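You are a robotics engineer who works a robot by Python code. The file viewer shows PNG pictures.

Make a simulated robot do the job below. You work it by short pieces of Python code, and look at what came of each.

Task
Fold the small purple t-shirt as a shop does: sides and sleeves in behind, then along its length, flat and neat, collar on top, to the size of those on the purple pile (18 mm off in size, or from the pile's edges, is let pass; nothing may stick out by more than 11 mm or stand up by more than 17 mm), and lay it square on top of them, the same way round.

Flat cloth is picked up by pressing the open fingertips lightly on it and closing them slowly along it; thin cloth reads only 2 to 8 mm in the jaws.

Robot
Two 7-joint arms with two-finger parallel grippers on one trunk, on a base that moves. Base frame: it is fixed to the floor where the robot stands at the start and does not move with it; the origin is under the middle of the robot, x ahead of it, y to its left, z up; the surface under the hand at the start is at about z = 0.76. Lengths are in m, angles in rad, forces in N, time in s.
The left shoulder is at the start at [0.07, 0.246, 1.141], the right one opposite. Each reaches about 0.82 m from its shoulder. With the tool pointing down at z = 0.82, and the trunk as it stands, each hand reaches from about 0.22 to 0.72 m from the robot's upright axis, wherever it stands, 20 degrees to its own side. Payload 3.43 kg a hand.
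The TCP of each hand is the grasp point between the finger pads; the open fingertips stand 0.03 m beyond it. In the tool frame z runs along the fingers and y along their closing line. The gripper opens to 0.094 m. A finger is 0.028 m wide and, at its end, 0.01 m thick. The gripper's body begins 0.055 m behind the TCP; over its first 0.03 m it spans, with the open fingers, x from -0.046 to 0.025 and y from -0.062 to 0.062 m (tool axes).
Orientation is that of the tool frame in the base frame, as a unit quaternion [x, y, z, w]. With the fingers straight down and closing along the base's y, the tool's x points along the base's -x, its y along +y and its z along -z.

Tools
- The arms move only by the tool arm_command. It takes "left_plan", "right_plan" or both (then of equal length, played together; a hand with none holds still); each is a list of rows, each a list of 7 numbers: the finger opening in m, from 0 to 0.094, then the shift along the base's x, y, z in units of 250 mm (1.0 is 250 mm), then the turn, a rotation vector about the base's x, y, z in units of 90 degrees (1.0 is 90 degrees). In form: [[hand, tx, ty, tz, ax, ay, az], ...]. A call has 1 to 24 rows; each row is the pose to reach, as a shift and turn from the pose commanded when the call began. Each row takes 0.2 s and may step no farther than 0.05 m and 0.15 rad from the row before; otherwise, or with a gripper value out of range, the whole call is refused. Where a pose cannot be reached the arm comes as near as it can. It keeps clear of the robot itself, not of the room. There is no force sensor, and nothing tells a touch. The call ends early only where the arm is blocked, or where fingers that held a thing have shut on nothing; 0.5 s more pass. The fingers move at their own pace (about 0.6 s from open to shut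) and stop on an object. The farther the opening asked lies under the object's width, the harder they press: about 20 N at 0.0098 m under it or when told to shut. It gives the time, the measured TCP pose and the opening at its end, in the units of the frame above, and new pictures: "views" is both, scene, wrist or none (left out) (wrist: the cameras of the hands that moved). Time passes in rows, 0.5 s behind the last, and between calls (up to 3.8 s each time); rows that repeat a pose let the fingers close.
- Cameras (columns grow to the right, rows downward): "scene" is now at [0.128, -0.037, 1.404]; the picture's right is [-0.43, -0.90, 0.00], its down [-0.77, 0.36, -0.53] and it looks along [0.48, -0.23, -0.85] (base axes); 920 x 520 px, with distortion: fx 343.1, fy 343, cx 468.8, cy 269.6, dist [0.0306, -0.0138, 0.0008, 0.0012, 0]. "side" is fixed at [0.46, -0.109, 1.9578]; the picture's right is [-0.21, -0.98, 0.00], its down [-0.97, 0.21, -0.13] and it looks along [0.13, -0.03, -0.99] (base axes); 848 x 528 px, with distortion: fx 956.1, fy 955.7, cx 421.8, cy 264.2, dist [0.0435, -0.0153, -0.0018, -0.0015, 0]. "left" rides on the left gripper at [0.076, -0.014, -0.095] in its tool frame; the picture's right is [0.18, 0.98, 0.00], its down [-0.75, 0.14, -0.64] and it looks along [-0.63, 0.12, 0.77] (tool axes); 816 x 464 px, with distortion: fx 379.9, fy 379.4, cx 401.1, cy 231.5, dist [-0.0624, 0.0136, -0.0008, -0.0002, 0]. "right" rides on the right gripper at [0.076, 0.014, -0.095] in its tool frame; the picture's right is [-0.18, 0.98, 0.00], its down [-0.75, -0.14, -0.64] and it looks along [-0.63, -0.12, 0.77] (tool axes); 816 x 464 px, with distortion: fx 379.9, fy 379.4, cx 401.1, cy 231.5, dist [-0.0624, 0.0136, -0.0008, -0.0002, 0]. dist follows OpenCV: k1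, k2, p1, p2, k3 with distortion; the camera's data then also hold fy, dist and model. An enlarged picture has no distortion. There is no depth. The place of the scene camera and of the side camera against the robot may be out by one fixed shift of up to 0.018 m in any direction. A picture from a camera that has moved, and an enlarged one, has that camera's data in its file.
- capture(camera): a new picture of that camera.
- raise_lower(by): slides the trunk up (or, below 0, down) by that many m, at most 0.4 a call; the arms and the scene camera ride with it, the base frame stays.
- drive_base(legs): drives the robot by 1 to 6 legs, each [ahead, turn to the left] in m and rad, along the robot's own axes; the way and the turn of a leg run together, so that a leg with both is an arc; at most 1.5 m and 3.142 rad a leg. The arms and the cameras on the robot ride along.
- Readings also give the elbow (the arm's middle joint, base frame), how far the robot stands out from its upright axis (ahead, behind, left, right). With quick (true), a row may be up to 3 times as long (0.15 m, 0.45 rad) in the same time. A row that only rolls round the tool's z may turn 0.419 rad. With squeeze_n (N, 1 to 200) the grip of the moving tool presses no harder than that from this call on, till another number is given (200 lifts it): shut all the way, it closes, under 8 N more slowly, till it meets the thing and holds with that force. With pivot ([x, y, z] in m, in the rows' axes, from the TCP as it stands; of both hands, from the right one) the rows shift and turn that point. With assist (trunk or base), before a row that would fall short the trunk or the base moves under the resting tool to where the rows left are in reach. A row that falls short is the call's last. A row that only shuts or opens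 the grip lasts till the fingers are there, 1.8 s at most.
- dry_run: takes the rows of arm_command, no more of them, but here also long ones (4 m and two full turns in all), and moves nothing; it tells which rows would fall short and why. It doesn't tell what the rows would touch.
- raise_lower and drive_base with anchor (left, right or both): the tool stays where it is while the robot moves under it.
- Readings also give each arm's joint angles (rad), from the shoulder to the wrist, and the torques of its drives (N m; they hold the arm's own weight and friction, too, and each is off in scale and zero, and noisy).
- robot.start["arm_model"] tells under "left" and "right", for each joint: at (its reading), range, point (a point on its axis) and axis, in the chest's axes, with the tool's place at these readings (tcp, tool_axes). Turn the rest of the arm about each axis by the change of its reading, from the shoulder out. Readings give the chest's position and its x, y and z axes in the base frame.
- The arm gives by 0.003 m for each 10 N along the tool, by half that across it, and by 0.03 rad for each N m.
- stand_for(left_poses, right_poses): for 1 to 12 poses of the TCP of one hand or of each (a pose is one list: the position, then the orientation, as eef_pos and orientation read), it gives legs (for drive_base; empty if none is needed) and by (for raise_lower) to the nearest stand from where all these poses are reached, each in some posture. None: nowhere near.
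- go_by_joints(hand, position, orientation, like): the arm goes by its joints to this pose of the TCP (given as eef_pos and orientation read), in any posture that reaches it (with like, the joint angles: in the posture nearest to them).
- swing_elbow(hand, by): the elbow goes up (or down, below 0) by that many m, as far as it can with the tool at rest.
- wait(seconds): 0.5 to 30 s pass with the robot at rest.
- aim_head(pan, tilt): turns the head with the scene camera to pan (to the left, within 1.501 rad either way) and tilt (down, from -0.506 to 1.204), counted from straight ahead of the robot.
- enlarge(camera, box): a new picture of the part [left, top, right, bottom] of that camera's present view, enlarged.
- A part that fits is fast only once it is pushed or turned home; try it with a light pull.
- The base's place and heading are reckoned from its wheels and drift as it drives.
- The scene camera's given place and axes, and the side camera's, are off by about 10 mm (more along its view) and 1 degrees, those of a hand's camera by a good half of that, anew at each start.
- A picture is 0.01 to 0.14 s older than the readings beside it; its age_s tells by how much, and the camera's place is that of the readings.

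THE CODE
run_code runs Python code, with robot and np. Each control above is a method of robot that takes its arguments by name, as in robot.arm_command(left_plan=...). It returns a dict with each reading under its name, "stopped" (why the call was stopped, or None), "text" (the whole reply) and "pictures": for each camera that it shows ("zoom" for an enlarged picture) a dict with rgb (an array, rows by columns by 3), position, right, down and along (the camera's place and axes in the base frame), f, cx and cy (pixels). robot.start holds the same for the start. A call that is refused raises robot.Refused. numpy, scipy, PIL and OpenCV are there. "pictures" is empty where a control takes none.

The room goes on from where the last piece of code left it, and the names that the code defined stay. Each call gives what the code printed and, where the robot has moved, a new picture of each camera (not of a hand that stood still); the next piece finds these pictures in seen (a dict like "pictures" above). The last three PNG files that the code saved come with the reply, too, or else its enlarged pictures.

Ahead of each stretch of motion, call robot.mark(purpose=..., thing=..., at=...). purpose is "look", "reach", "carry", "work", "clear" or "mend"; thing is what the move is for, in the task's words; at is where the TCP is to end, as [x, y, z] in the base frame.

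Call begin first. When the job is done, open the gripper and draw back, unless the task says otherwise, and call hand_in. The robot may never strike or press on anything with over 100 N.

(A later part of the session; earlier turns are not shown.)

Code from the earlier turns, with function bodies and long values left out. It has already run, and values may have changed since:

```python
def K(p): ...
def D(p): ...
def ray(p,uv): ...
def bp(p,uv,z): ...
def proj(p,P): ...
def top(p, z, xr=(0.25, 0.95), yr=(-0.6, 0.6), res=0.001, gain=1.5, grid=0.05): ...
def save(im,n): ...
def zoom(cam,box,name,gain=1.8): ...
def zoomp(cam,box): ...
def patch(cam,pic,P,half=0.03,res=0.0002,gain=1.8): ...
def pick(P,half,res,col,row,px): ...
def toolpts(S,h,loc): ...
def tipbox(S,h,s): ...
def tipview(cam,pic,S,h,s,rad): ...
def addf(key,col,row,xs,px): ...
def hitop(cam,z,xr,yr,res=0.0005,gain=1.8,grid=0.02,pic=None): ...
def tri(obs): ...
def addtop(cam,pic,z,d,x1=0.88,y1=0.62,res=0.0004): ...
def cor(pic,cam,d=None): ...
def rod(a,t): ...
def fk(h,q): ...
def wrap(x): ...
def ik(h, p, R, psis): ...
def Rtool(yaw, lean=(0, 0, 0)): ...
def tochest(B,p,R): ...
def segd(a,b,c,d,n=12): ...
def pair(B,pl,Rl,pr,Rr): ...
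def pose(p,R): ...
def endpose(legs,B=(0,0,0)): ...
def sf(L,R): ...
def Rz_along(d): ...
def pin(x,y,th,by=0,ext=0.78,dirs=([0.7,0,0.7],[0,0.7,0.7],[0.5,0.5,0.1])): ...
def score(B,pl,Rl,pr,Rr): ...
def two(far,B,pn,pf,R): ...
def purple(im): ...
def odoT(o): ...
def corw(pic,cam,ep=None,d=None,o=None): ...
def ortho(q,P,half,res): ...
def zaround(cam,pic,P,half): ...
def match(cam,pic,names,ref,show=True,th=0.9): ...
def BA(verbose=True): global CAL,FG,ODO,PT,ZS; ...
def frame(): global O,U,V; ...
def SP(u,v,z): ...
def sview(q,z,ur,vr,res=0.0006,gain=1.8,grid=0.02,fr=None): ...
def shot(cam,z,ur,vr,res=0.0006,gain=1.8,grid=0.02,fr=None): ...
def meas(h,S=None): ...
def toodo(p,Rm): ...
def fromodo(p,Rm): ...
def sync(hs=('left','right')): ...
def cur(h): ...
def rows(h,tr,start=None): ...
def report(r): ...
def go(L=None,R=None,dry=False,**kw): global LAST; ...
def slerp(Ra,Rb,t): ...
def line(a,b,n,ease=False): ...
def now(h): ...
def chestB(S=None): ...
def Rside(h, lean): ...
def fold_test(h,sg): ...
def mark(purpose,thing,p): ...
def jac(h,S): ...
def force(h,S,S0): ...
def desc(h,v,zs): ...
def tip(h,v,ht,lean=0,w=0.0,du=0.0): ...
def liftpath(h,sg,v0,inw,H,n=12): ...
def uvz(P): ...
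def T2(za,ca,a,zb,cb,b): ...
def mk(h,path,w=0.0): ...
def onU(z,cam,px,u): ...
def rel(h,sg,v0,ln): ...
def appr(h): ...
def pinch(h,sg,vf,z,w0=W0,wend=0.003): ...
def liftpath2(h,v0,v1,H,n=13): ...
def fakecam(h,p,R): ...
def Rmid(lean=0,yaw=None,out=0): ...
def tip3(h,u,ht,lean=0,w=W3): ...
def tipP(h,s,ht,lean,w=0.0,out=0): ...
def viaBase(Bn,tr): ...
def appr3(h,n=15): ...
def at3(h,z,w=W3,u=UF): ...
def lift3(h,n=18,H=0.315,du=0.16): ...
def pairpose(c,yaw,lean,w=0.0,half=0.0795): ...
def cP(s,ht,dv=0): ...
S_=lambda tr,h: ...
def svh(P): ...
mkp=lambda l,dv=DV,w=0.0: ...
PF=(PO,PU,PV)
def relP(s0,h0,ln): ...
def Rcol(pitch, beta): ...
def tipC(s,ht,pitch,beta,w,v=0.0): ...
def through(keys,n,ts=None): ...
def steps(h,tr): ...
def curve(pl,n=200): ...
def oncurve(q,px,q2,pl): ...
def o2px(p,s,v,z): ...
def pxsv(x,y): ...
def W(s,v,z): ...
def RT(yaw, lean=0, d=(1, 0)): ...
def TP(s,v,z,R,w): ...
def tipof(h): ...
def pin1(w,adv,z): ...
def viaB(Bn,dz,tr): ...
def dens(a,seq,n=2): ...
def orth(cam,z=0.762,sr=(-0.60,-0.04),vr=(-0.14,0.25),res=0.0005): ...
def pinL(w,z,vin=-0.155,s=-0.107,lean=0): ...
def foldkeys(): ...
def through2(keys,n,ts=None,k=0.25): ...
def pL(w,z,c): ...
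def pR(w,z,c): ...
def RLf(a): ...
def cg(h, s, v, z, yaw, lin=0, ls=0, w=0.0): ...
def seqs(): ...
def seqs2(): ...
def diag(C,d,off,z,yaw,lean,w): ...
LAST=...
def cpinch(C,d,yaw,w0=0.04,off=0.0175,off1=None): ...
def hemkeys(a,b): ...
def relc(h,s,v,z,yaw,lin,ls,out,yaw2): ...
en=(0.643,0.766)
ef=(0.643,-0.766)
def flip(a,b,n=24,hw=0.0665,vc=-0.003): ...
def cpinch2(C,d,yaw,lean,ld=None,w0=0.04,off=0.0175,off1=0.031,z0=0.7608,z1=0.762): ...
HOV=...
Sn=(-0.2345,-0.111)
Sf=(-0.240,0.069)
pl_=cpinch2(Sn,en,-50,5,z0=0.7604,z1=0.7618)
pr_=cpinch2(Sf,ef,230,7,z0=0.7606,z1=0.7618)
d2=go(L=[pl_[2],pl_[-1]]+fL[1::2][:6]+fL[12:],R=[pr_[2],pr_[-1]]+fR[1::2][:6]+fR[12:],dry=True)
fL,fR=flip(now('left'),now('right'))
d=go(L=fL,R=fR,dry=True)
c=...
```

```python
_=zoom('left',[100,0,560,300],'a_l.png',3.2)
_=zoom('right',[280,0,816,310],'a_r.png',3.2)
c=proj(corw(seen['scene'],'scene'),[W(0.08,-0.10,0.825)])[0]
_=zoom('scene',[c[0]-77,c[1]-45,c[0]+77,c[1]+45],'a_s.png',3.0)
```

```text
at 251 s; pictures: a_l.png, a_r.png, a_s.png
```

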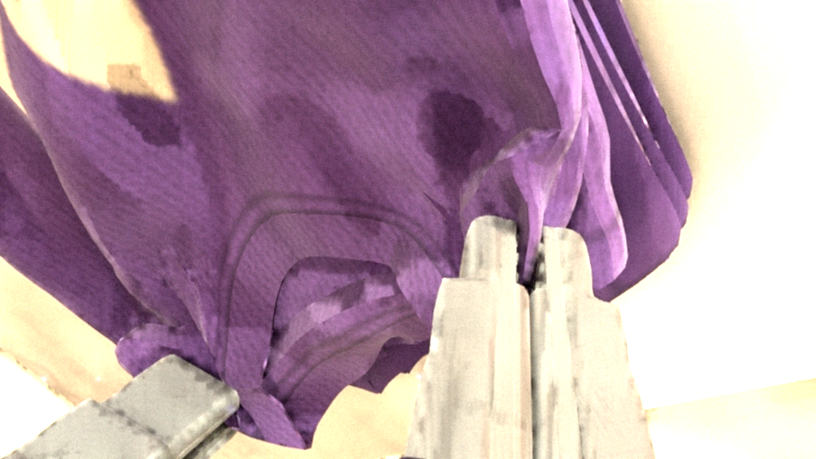

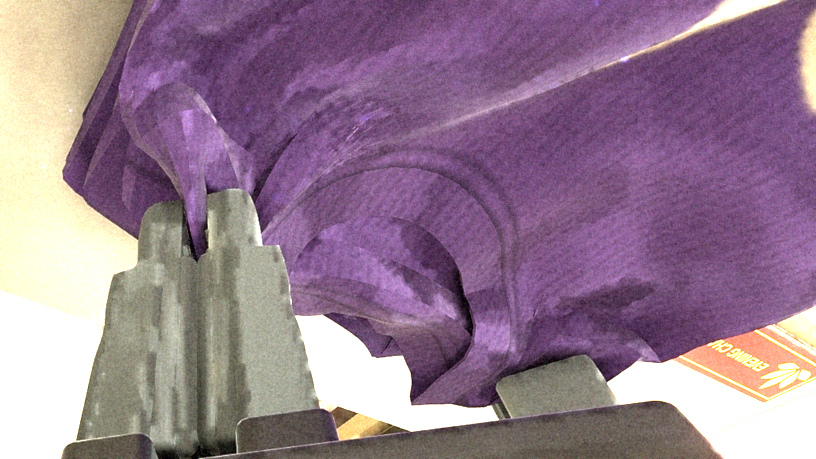

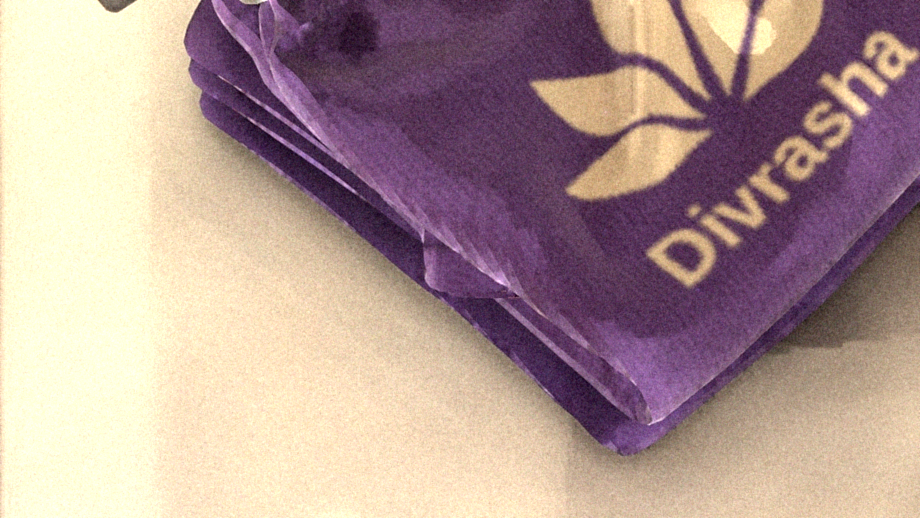

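```python
def hz(cam,z,sr,vr):
    pic=robot.capture(camera=cam)['pictures'][cam]
    c=proj(corw(pic,cam),[W(s,v,z) for s in np.linspace(*sr,6) for v in np.linspace(*vr,6)]);c=c[c[:,0]>-9000]
    H_,W_=pic['rgb'].shape[:2];l,t=c.min(0)-6;r_,b=c.max(0)+6
    return corw(zoomp(cam,[max(l,0),max(t,0),min(r_,W_),min(b,H_)]),cam)
sr=(-0.03,0.25);vr=(-0.13,0.125)
Z={c:hz(c,0.845,sr,vr) for c in('scene','left','right')};Z['side']=hz('side',0.845,(-0.03,0.08),vr)
for z in(0.84,0.86):
    ims=[sview(Z[c],z,sr,vr,0.0005,2.8,0.02,PF) for c in('scene','side','left','right')]
    save(np.vstack([np.hstack(ims[:2]),np.hstack(ims[2:])]),f'a_z{int(z*100)}.png')
for c in Z: print(c,svh(Z[c]['position']))
```

```text
scene [[-0.1834 -0.2682  0.5736]]
left [[ 0.1361 -0.1277  0.1478]]
right [[0.1167 0.1098 0.1424]]
side [[-0.4297 -0.2173  1.1379]]
at 251 s; pictures: a_z84.png, a_z86.png
```

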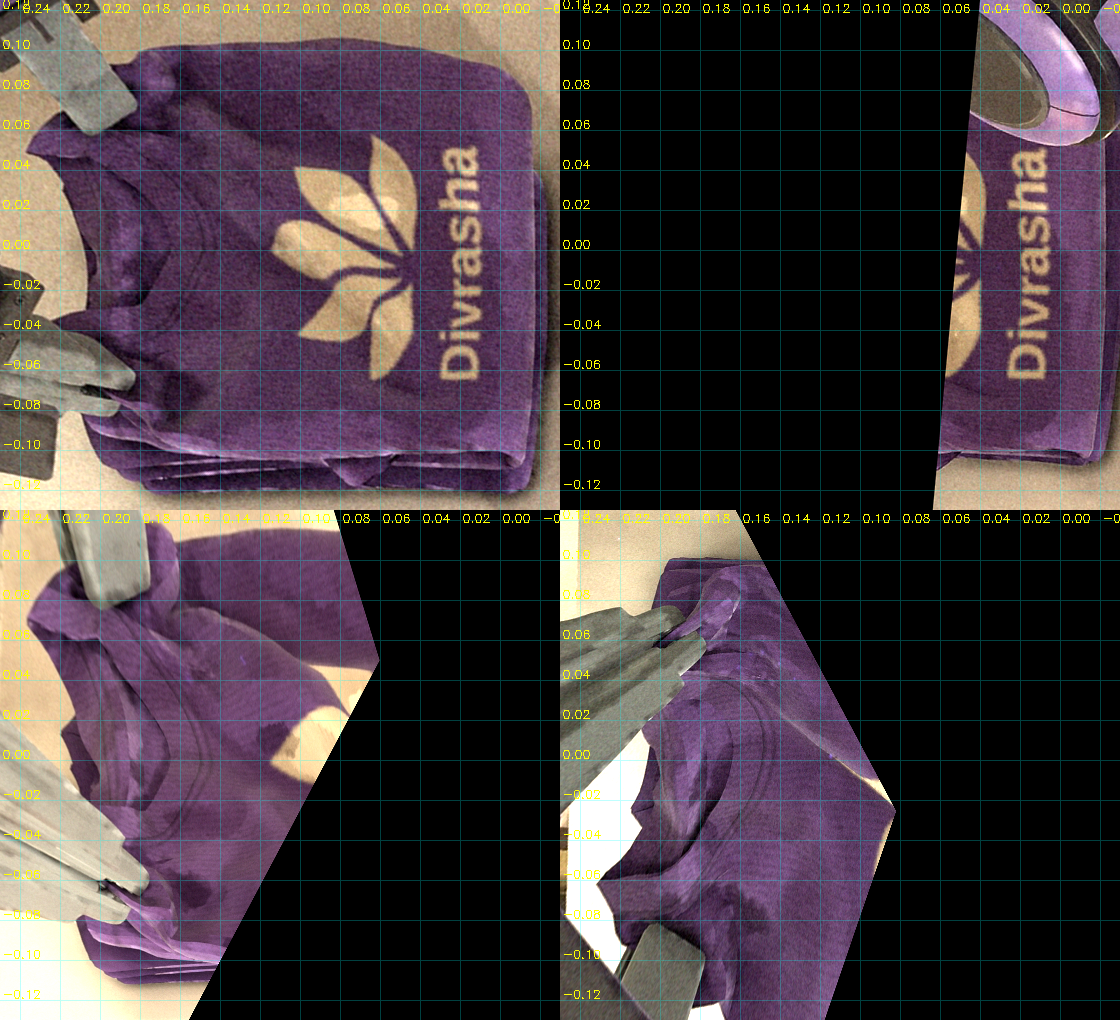

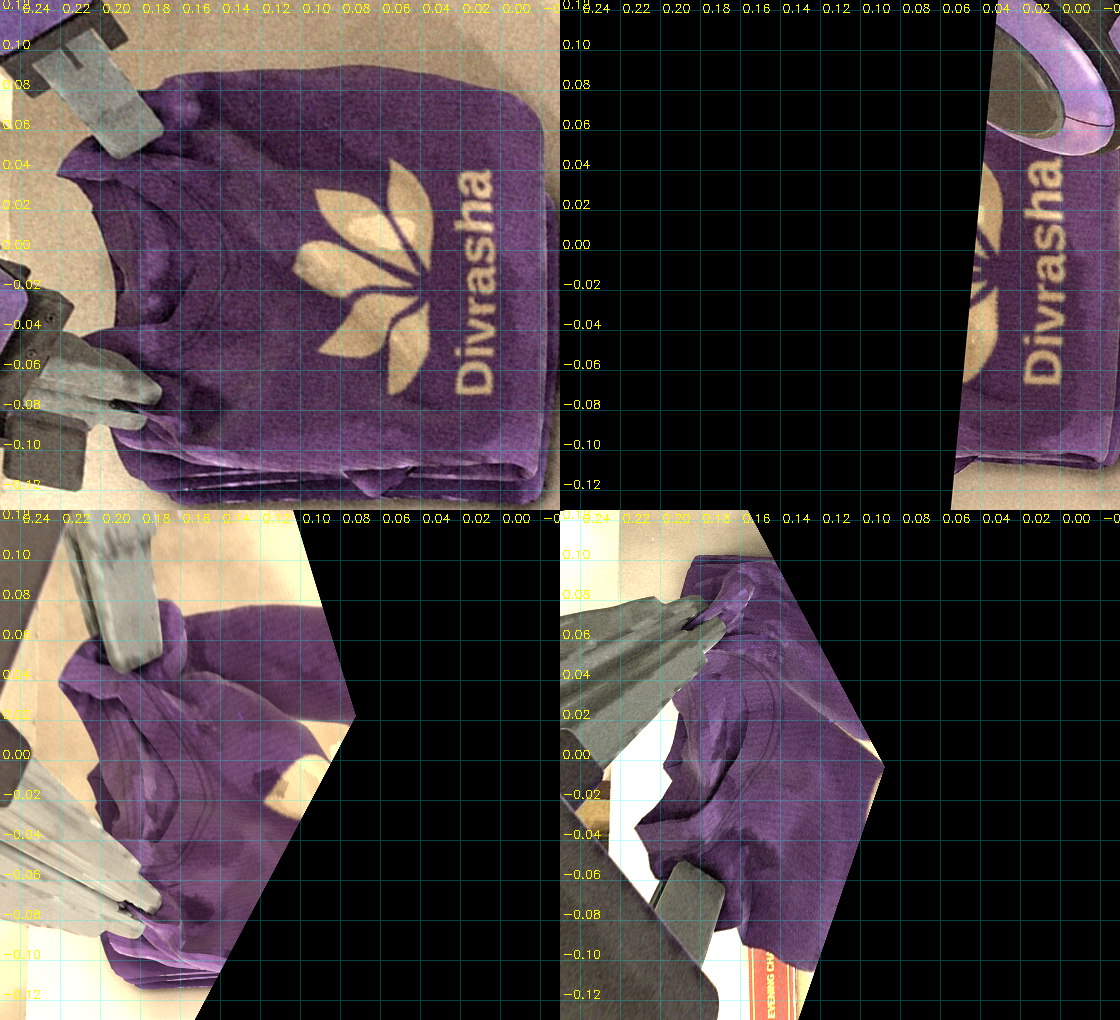

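```python
fL=through2([now('left'),cg('left',0.197,-0.0735,0.856,50,12,-5),cg('left',0.202,-0.0755,0.848,50,12,-5)],5,[0,0.55,1])
fR=through2([now('right'),cg('right',0.197,0.0665,0.857,130,6,7),cg('right',0.202,0.0685,0.850,130,6,8)],5,[0,0.55,1])
d=go(L=fL,R=fR,dry=True)
if 'every row' in d['text']:
    mark('work','collar of the small purple t-shirt, square on the pile',fR[-1][1])
    r=go(L=fL,R=fR)
    save(shot('scene',0.842,(-0.06,0.29),(-0.15,0.15),0.0004,2.6,0.02,PF),'a_pile.png')
    _=zoom('left',[100,0,560,300],'a_l.png',3.2)
    _=zoom('right',[280,0,816,310],'a_r.png',3.2)
```

```text
dry: every row is in reach
t 252.4 stopped None
left [0.6338 0.5159 0.8766] err mm [ 0.1 -0.7 -0.2] deg [ 0.1  0.  -0.2] w 0.0046 q [1.031, 0.578, 1.998, 1.587, -1.389, -1.768, 1.447] tq [15.58, 2.0, 7.95, 4.07, -0.03, 0.16, 0.25] elb [0.262, 0.534, 1.034]
right [0.7861 0.5021 0.8787] err mm [-0.3  0.3 -0.5] deg [-0.2 -0.  -0.2] w 0.0042 q [1.778, -0.129, 0.539, 0.775, -0.098, -1.162, -0.639] tq [19.53, 1.88, 2.77, -5.67, 0.12, 0.23, 0.03] elb [0.717, 0.177, 1.189]
chest [0.3323, 0.0551, 1.1602]
at 252 s; pictures: scene, right, left, side, a_pile.png, a_l.png, a_r.png
```

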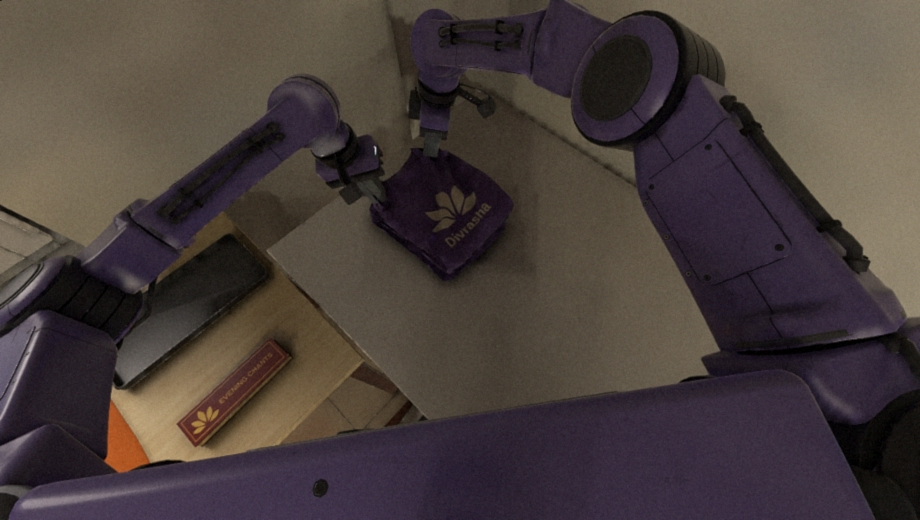

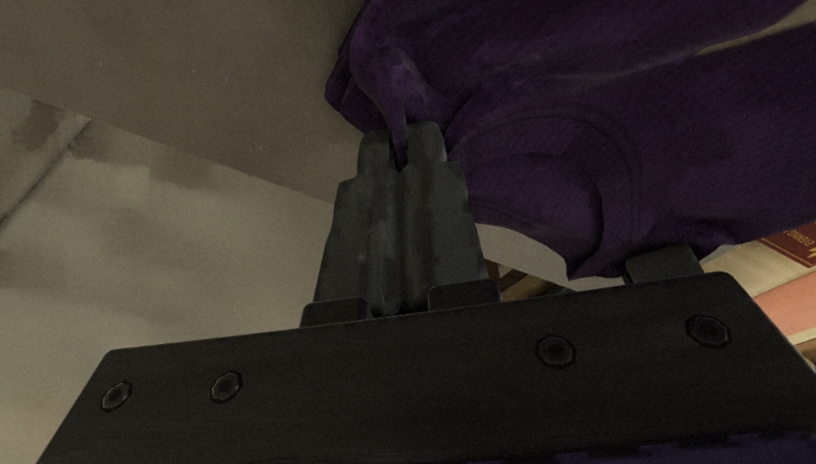

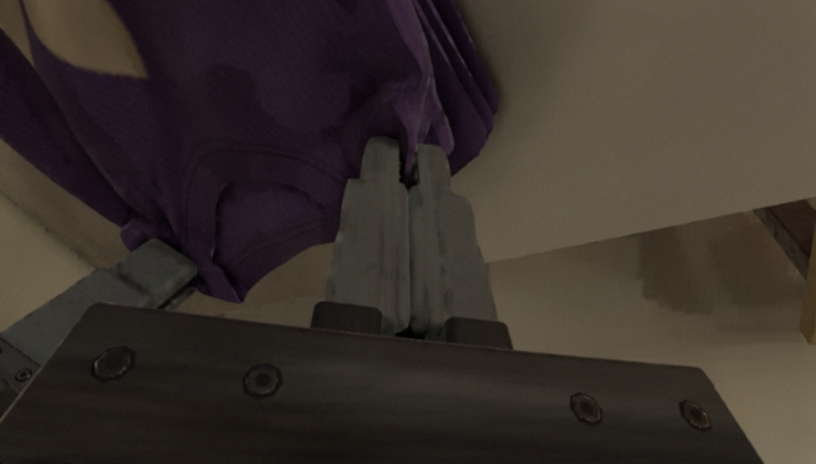

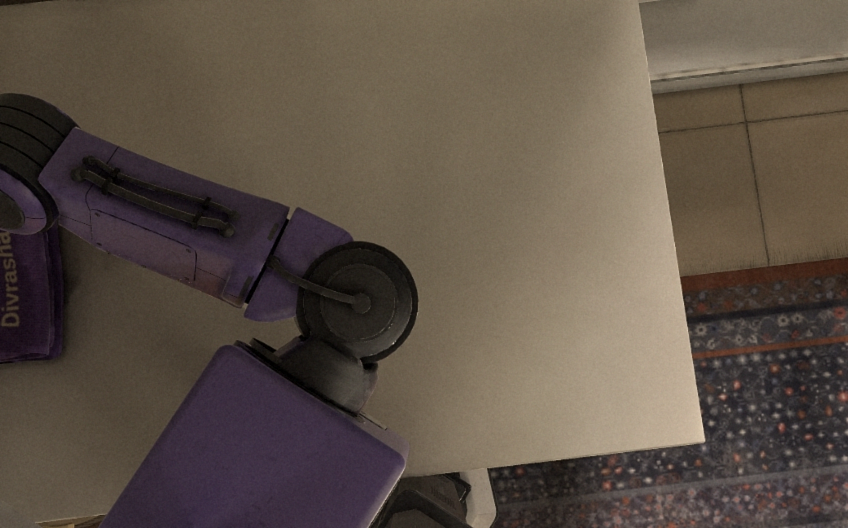

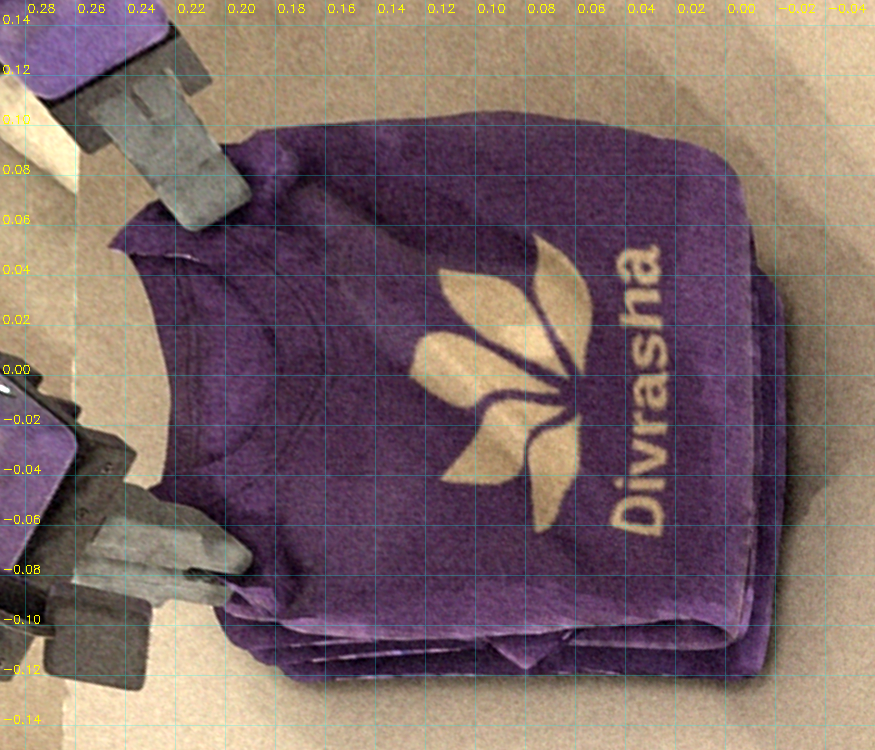

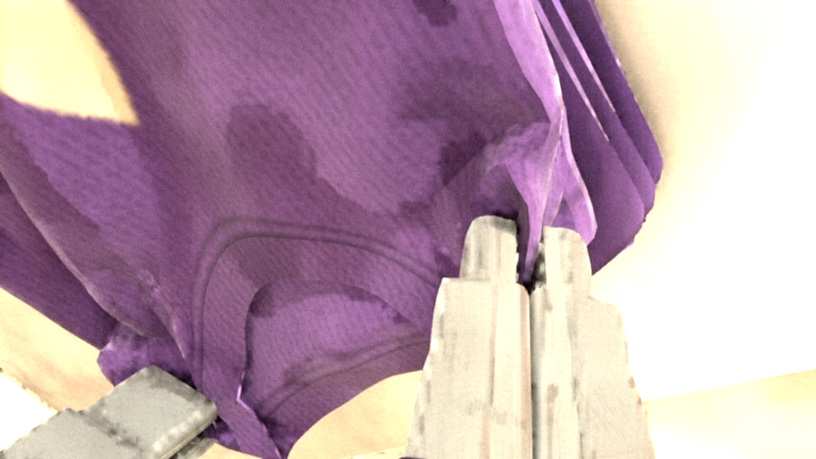

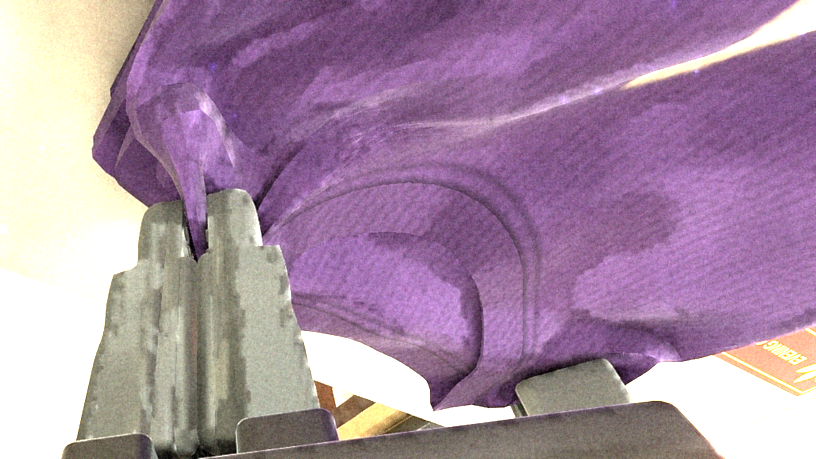

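```python
def relf(h,s,v,z,yaw,lin,ls,out,end):
    o=np.array(out,float)/np.linalg.norm(out)
    t=[cg(h,s,v,z,yaw,lin,ls)]
    for w,dz in((0.014,0.0),(0.026,0.001),(0.036,0.003)): t.append(cg(h,s+o[0]*w*0.42,v+o[1]*w*0.42,z+dz,yaw,lin,ls+(2 if h=='right' else 0)*w/0.036,w))
    s1=s+o[0]*0.016;v1=v+o[1]*0.016;ls+=2 if h=='right' else 0
    t+=[cg(h,s1,v1,z+0.012,yaw,lin,ls+1,0.04),cg(h,s1-0.001,v1+o[1]*0.002,z+0.028,yaw,lin,ls+2,0.04)]
    return t+through2([t[-1],cg(h,s1-0.02,v1+o[1]*0.02,z+0.06,(yaw*2+end[3])/3,lin,ls+3,0.04),cg(h,*end,0.04)],8,[0,0.35,1],0.3)
tl=relf('left',0.202,-0.0755,0.846,50,12,-5,(0.643,-0.766),(0.07,-0.11,0.935,5,0,0))
tr=relf('right',0.202,0.0685,0.848,130,6,8,(0.643,0.766),(0.07,0.11,0.935,175,0,8))
print(steps('left',tl),steps('right',tr));d=go(L=tl,R=tr,dry=True)
if 'every row' in d['text']:
    mark('clear','small purple t-shirt',tr[-1][1])
    r=go(L=tl,R=tr)
    save(shot('scene',0.842,(-0.06,0.29),(-0.15,0.15),0.0004,2.6,0.02,PF),'a_pile.png')
```

```text
(np.float64(0.029), np.float64(0.124)) (np.float64(0.028), np.float64(0.12))
dry: every row is in reach
t 256.5 stopped None
left [0.5979 0.384  0.9649] err mm [-0.5  0.3  0.3] deg [-0.1  0.2 -0.1] w 0.0401 q [1.3, 0.469, 1.826, 1.904, -0.97, -2.215, 1.4] tq [14.0, 1.11, 8.27, 1.86, -0.06, -0.06, 0.21] elb [0.309, 0.539, 1.089]
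right [0.8181 0.3684 0.9647] err mm [0.3 0.4 0.4] deg [ 0.4  0.1 -0.1] w 0.0403 q [2.279, 0.283, 0.539, 1.587, -0.456, -0.96, -1.3] tq [16.24, 1.12, 4.89, -4.88, 0.09, -0.05, -0.03] elb [0.766, 0.056, 1.319]
chest [0.3324, 0.0553, 1.1598]
at 257 s; pictures: scene, right, left, side, a_pile.png
```

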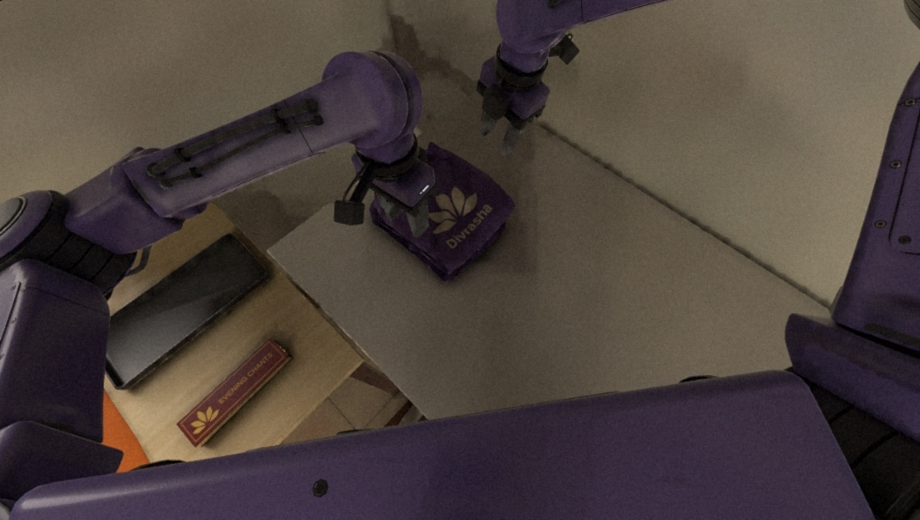

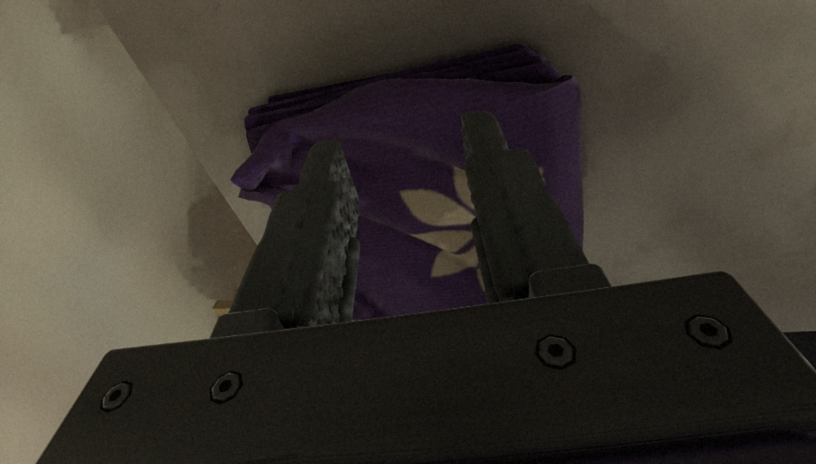

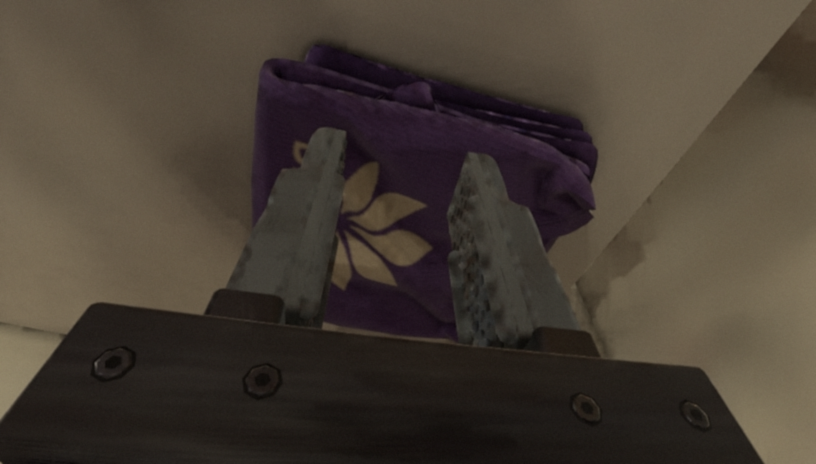

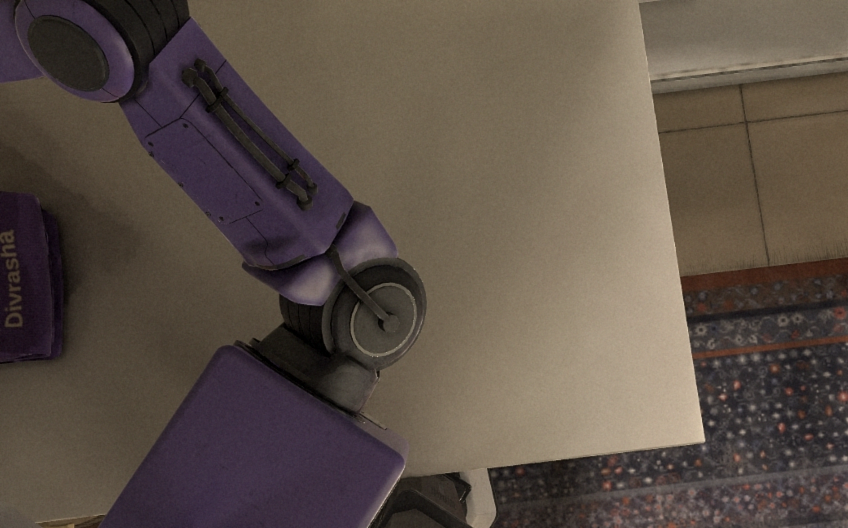

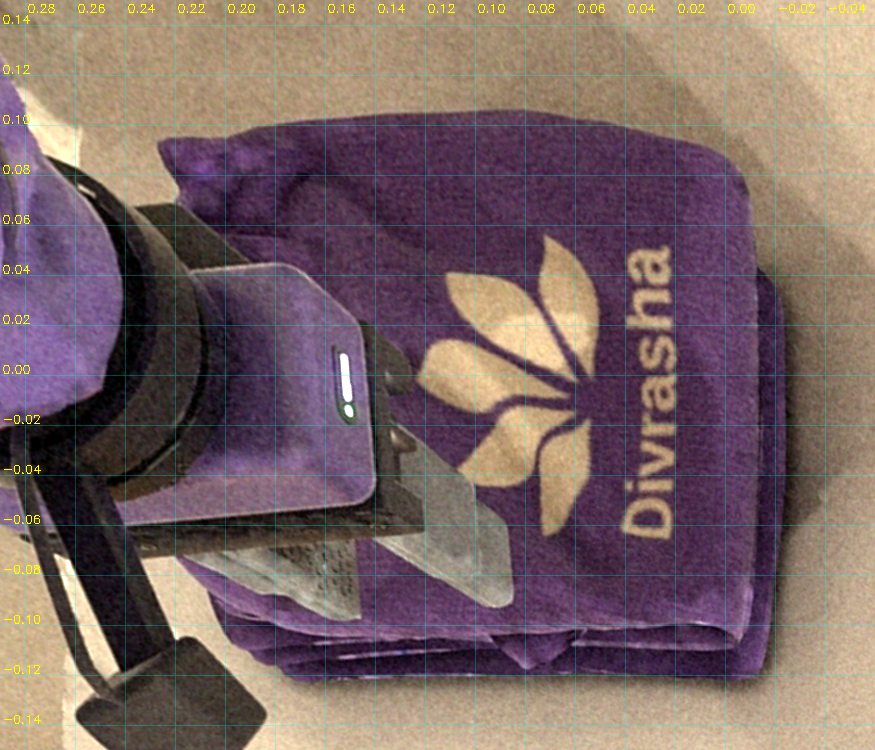

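```python
zl=zoom('left',[470,90,630,270],'a_l.png',3.4)
zr=zoom('right',[210,80,370,230],'a_r.png',3.6)
zl2=zoom('left',[245,30,505,160],'a_l2.png',3.4)
```

```text
at 257 s; pictures: a_l.png, a_r.png, a_l2.png
```

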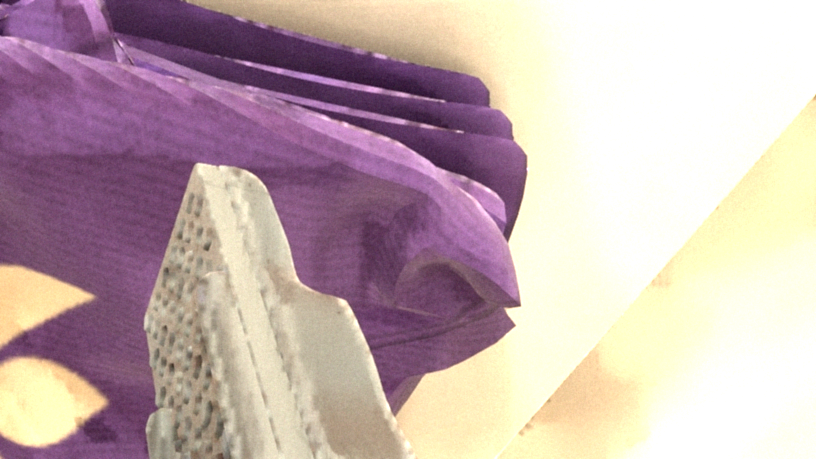

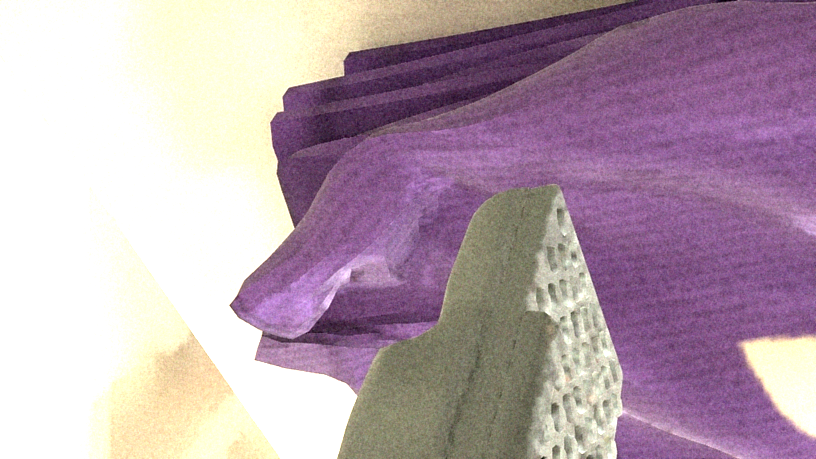

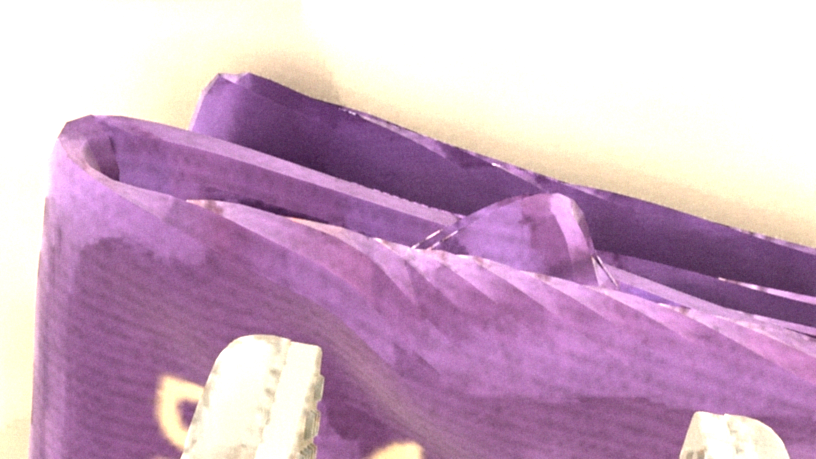

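```python
ZL=corw(zl,'left');ZR=corw(zr,'right');ZL2=corw(zl2,'left')
SC=corw(seen['scene'],'scene');PLf=corw(seen['left'],'left');PRf=corw(seen['right'],'right')
def sc(s,v,z=0.842): return (SC,proj(SC,[W(s,v,z)])[0])
def show(n,obs):
    X,e=tri(obs);x=svh(X)[0];print(n,x[:2],round(X[2],4),[float(a) for a in e])
show('far corner',[(ZR,(232,305)),sc(0.2268,0.0925)])
show('sleeve tip',[(ZL2,(560,195)),sc(0.079,-0.118)])
for z in(0.84,0.85,0.86,0.87): print(z,'near corner',svh(bp(ZL,[(520,305)],z))[0][:2],'near collar tip',svh(bp(ZL,[(515,323)],z))[0][:2],'far collar tip',svh(bp(ZR,[(256,359)],z))[0][:2])
sr=(-0.03,0.26);vr=(-0.13,0.125)
Z={c:hz(c,0.845,sr,vr) for c in('scene','left','right')};Z['side']=hz('side',0.845,(-0.03,0.08),vr)
for z in(0.84,0.855):
    ims=[sview(Z[c],z,sr,vr,0.00045,3.0,0.02,PF) for c in('scene','side','left','right')]
    save(np.vstack([np.hstack(ims[:2]),np.hstack(ims[2:])]),f'a_z{int(z*1000)}.png')
for c in Z: print(c,svh(Z[c]['position']))
```

```text
far corner [0.2116 0.0797] 0.8608 [0.001, 0.001]
sleeve tip [ 0.0818 -0.116 ] 0.8363 [0.0004, 0.0004]
0.84 near corner [ 0.2234 -0.0674] near collar tip [ 0.2257 -0.0615] far collar tip [0.2333 0.0531]
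0.85 near corner [ 0.2153 -0.0726] near collar tip [ 0.2175 -0.067 ] far collar tip [0.2238 0.0591]
0.86 near corner [ 0.2072 -0.0778] near collar tip [ 0.2093 -0.0725] far collar tip [0.2144 0.065 ]
0.87 near corner [ 0.1991 -0.083 ] near collar tip [ 0.2011 -0.078 ] far collar tip [0.2049 0.071 ]
scene [[-0.1834 -0.2682  0.5732]]
left [[ 0.0513 -0.1778  0.2323]]
right [[0.0355 0.1777 0.2293]]
side [[-0.4297 -0.2173  1.1379]]
at 257 s; pictures: a_z840.png, a_z855.png
```

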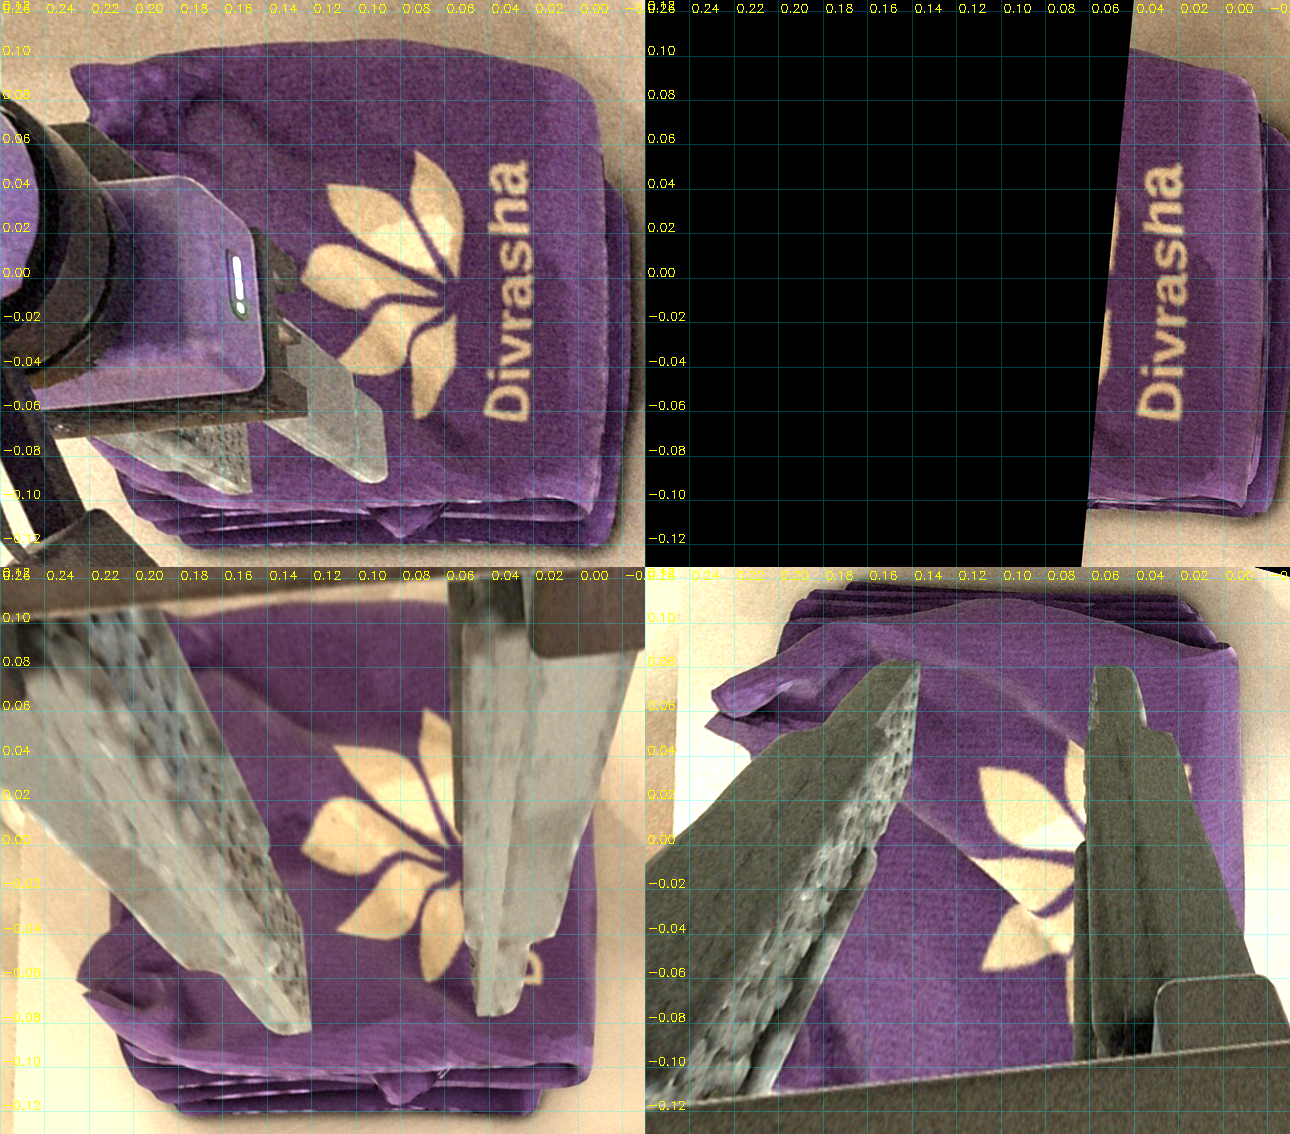

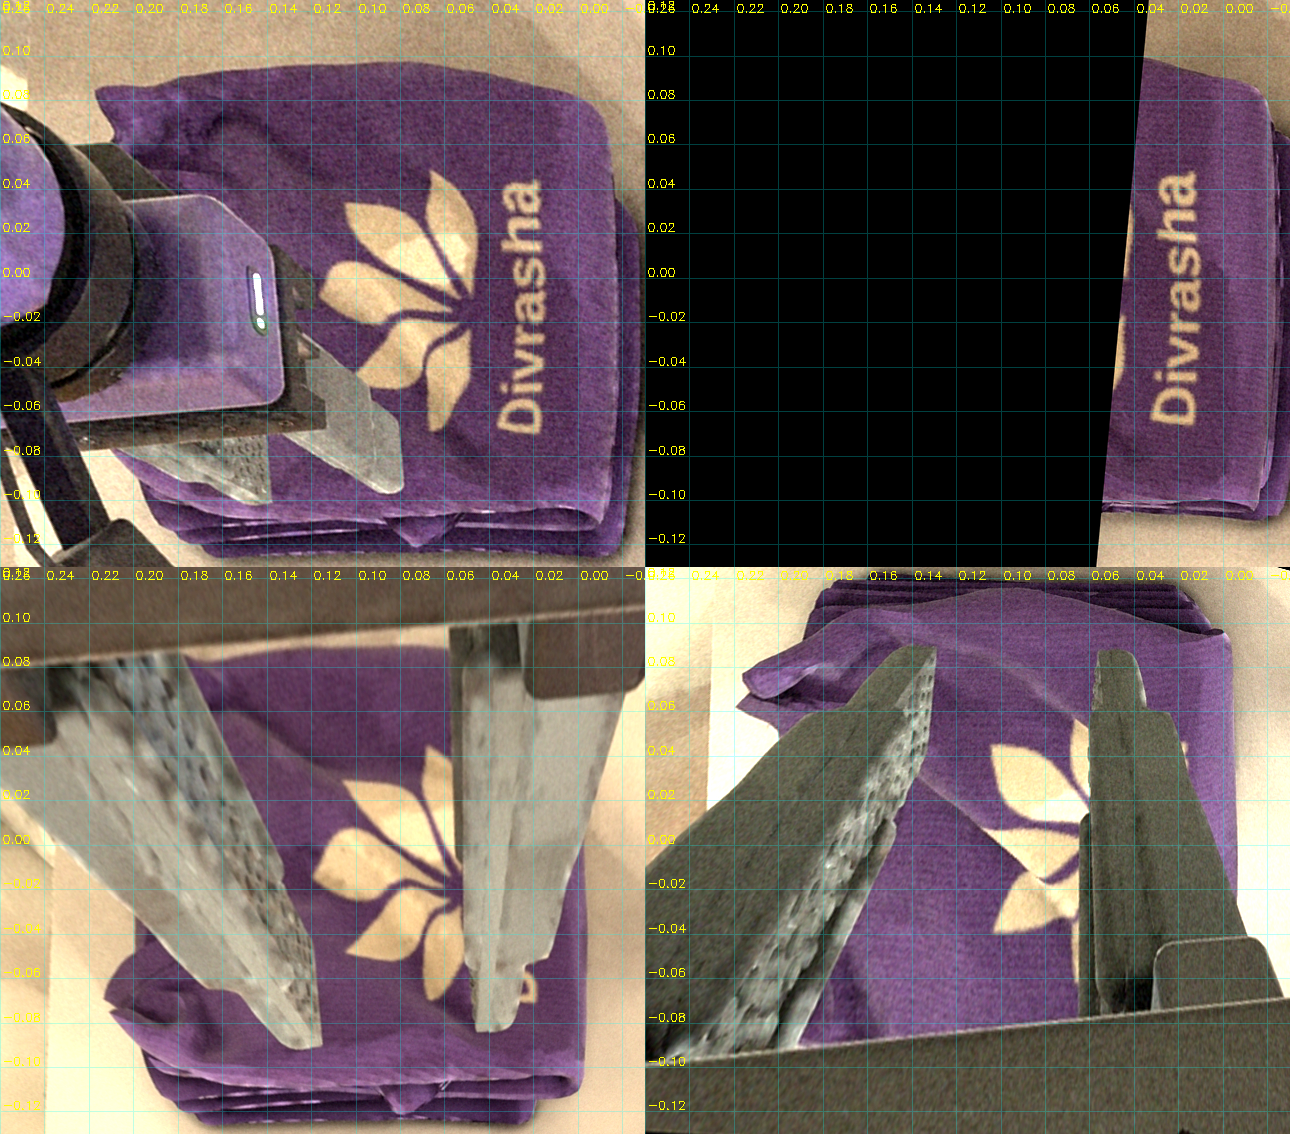

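```python
HOV=LAST
def side_(h,s,vface,z,w):
    sg=-1 if h=='left' else 1
    return cg(h,s,vface+sg*0.014,z,0 if h=='left' else 180,0,0,w)
tl=through2([now('left'),side_('left',0.08,-0.124,0.875,0.0),side_('left',0.081,-0.128,0.838,0.0),side_('left',0.081,-0.123,0.828,0.0)],7,[0,0.48,0.85,1],0.3)
tr=through2([now('right'),side_('right',0.088,0.120,0.875,0.035),side_('right',0.09,0.124,0.838,0.035),side_('right',0.09,0.118,0.827,0.035)],7,[0,0.48,0.85,1],0.3)
tl+=[side_('left',0.081,v,0.828,0) for v in(-0.116,-0.109,-0.102,-0.096,-0.092,-0.092)]
tr+=[side_('right',0.09,v,0.8275,0.035) for v in(0.112,0.106,0.100,0.094,0.090,0.090)]
tl+=[side_('left',0.081,-0.099,0.829,0),side_('left',0.081,-0.112,0.834,0),side_('left',0.08,-0.122,0.85,0.0),side_('left',0.08,-0.124,0.875,0.015),side_('left',0.085,-0.12,0.90,0.03),side_('left',0.092,-0.112,0.92,0.04)]
tr+=[side_('right',0.09,0.097,0.829,0.035),side_('right',0.09,0.11,0.834,0.035),side_('right',0.09,0.12,0.85,0.035),side_('right',0.09,0.122,0.875,0.035),side_('right',0.092,0.118,0.90,0.035),side_('right',0.096,0.11,0.92,0.035)]
print(steps('left',tl),steps('right',tr));d=go(L=tl,R=tr,dry=True)
if 'every row' in d['text']:
    mark('work','sides of the small purple t-shirt, patted in',tr[12][1])
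    r=go(L=tl,R=tr)
    Z={c:hz(c,0.845,sr,vr) for c in('scene','left','right')};Z['side']=hz('side',0.845,(-0.03,0.08),vr)
    for z in(0.84,0.855):
        ims=[sview(Z[c],z,sr,vr,0.00045,3.0,0.02,PF) for c in('scene','side','left','right')]
        save(np.vstack([np.hstack(ims[:2]),np.hstack(ims[2:])]),f'a_z{int(z*1000)}.png')
```

```text
(np.float64(0.026), np.float64(0.03)) (np.float64(0.025), np.float64(0.057))
dry: every row is in reach
t 260.9 stopped None
left [0.5836 0.4059 0.9498] err mm [ 0.1 -0.6  0.2] deg [-0.1 -0.2 -0.1] w 0.0403 q [1.215, 0.543, 1.878, 1.939, -1.025, -2.227, 1.257] tq [14.63, 0.41, 7.85, 2.15, -0.02, -0.07, 0.22] elb [0.284, 0.543, 1.071]
right [0.8337 0.3972 0.9494] err mm [ 0.3 -0.1 -0.2] deg [-0.  -0.1  0. ] w 0.0343 q [2.098, 0.173, 0.604, 1.272, -0.356, -1.246, -1.347] tq [17.58, 0.69, 4.67, -5.45, 0.11, -0.18, -0.03] elb [0.763, 0.1011, 1.278]
chest [0.3325, 0.0552, 1.1595]
at 261 s; pictures: scene, right, left, side, a_z840.png, a_z855.png
```

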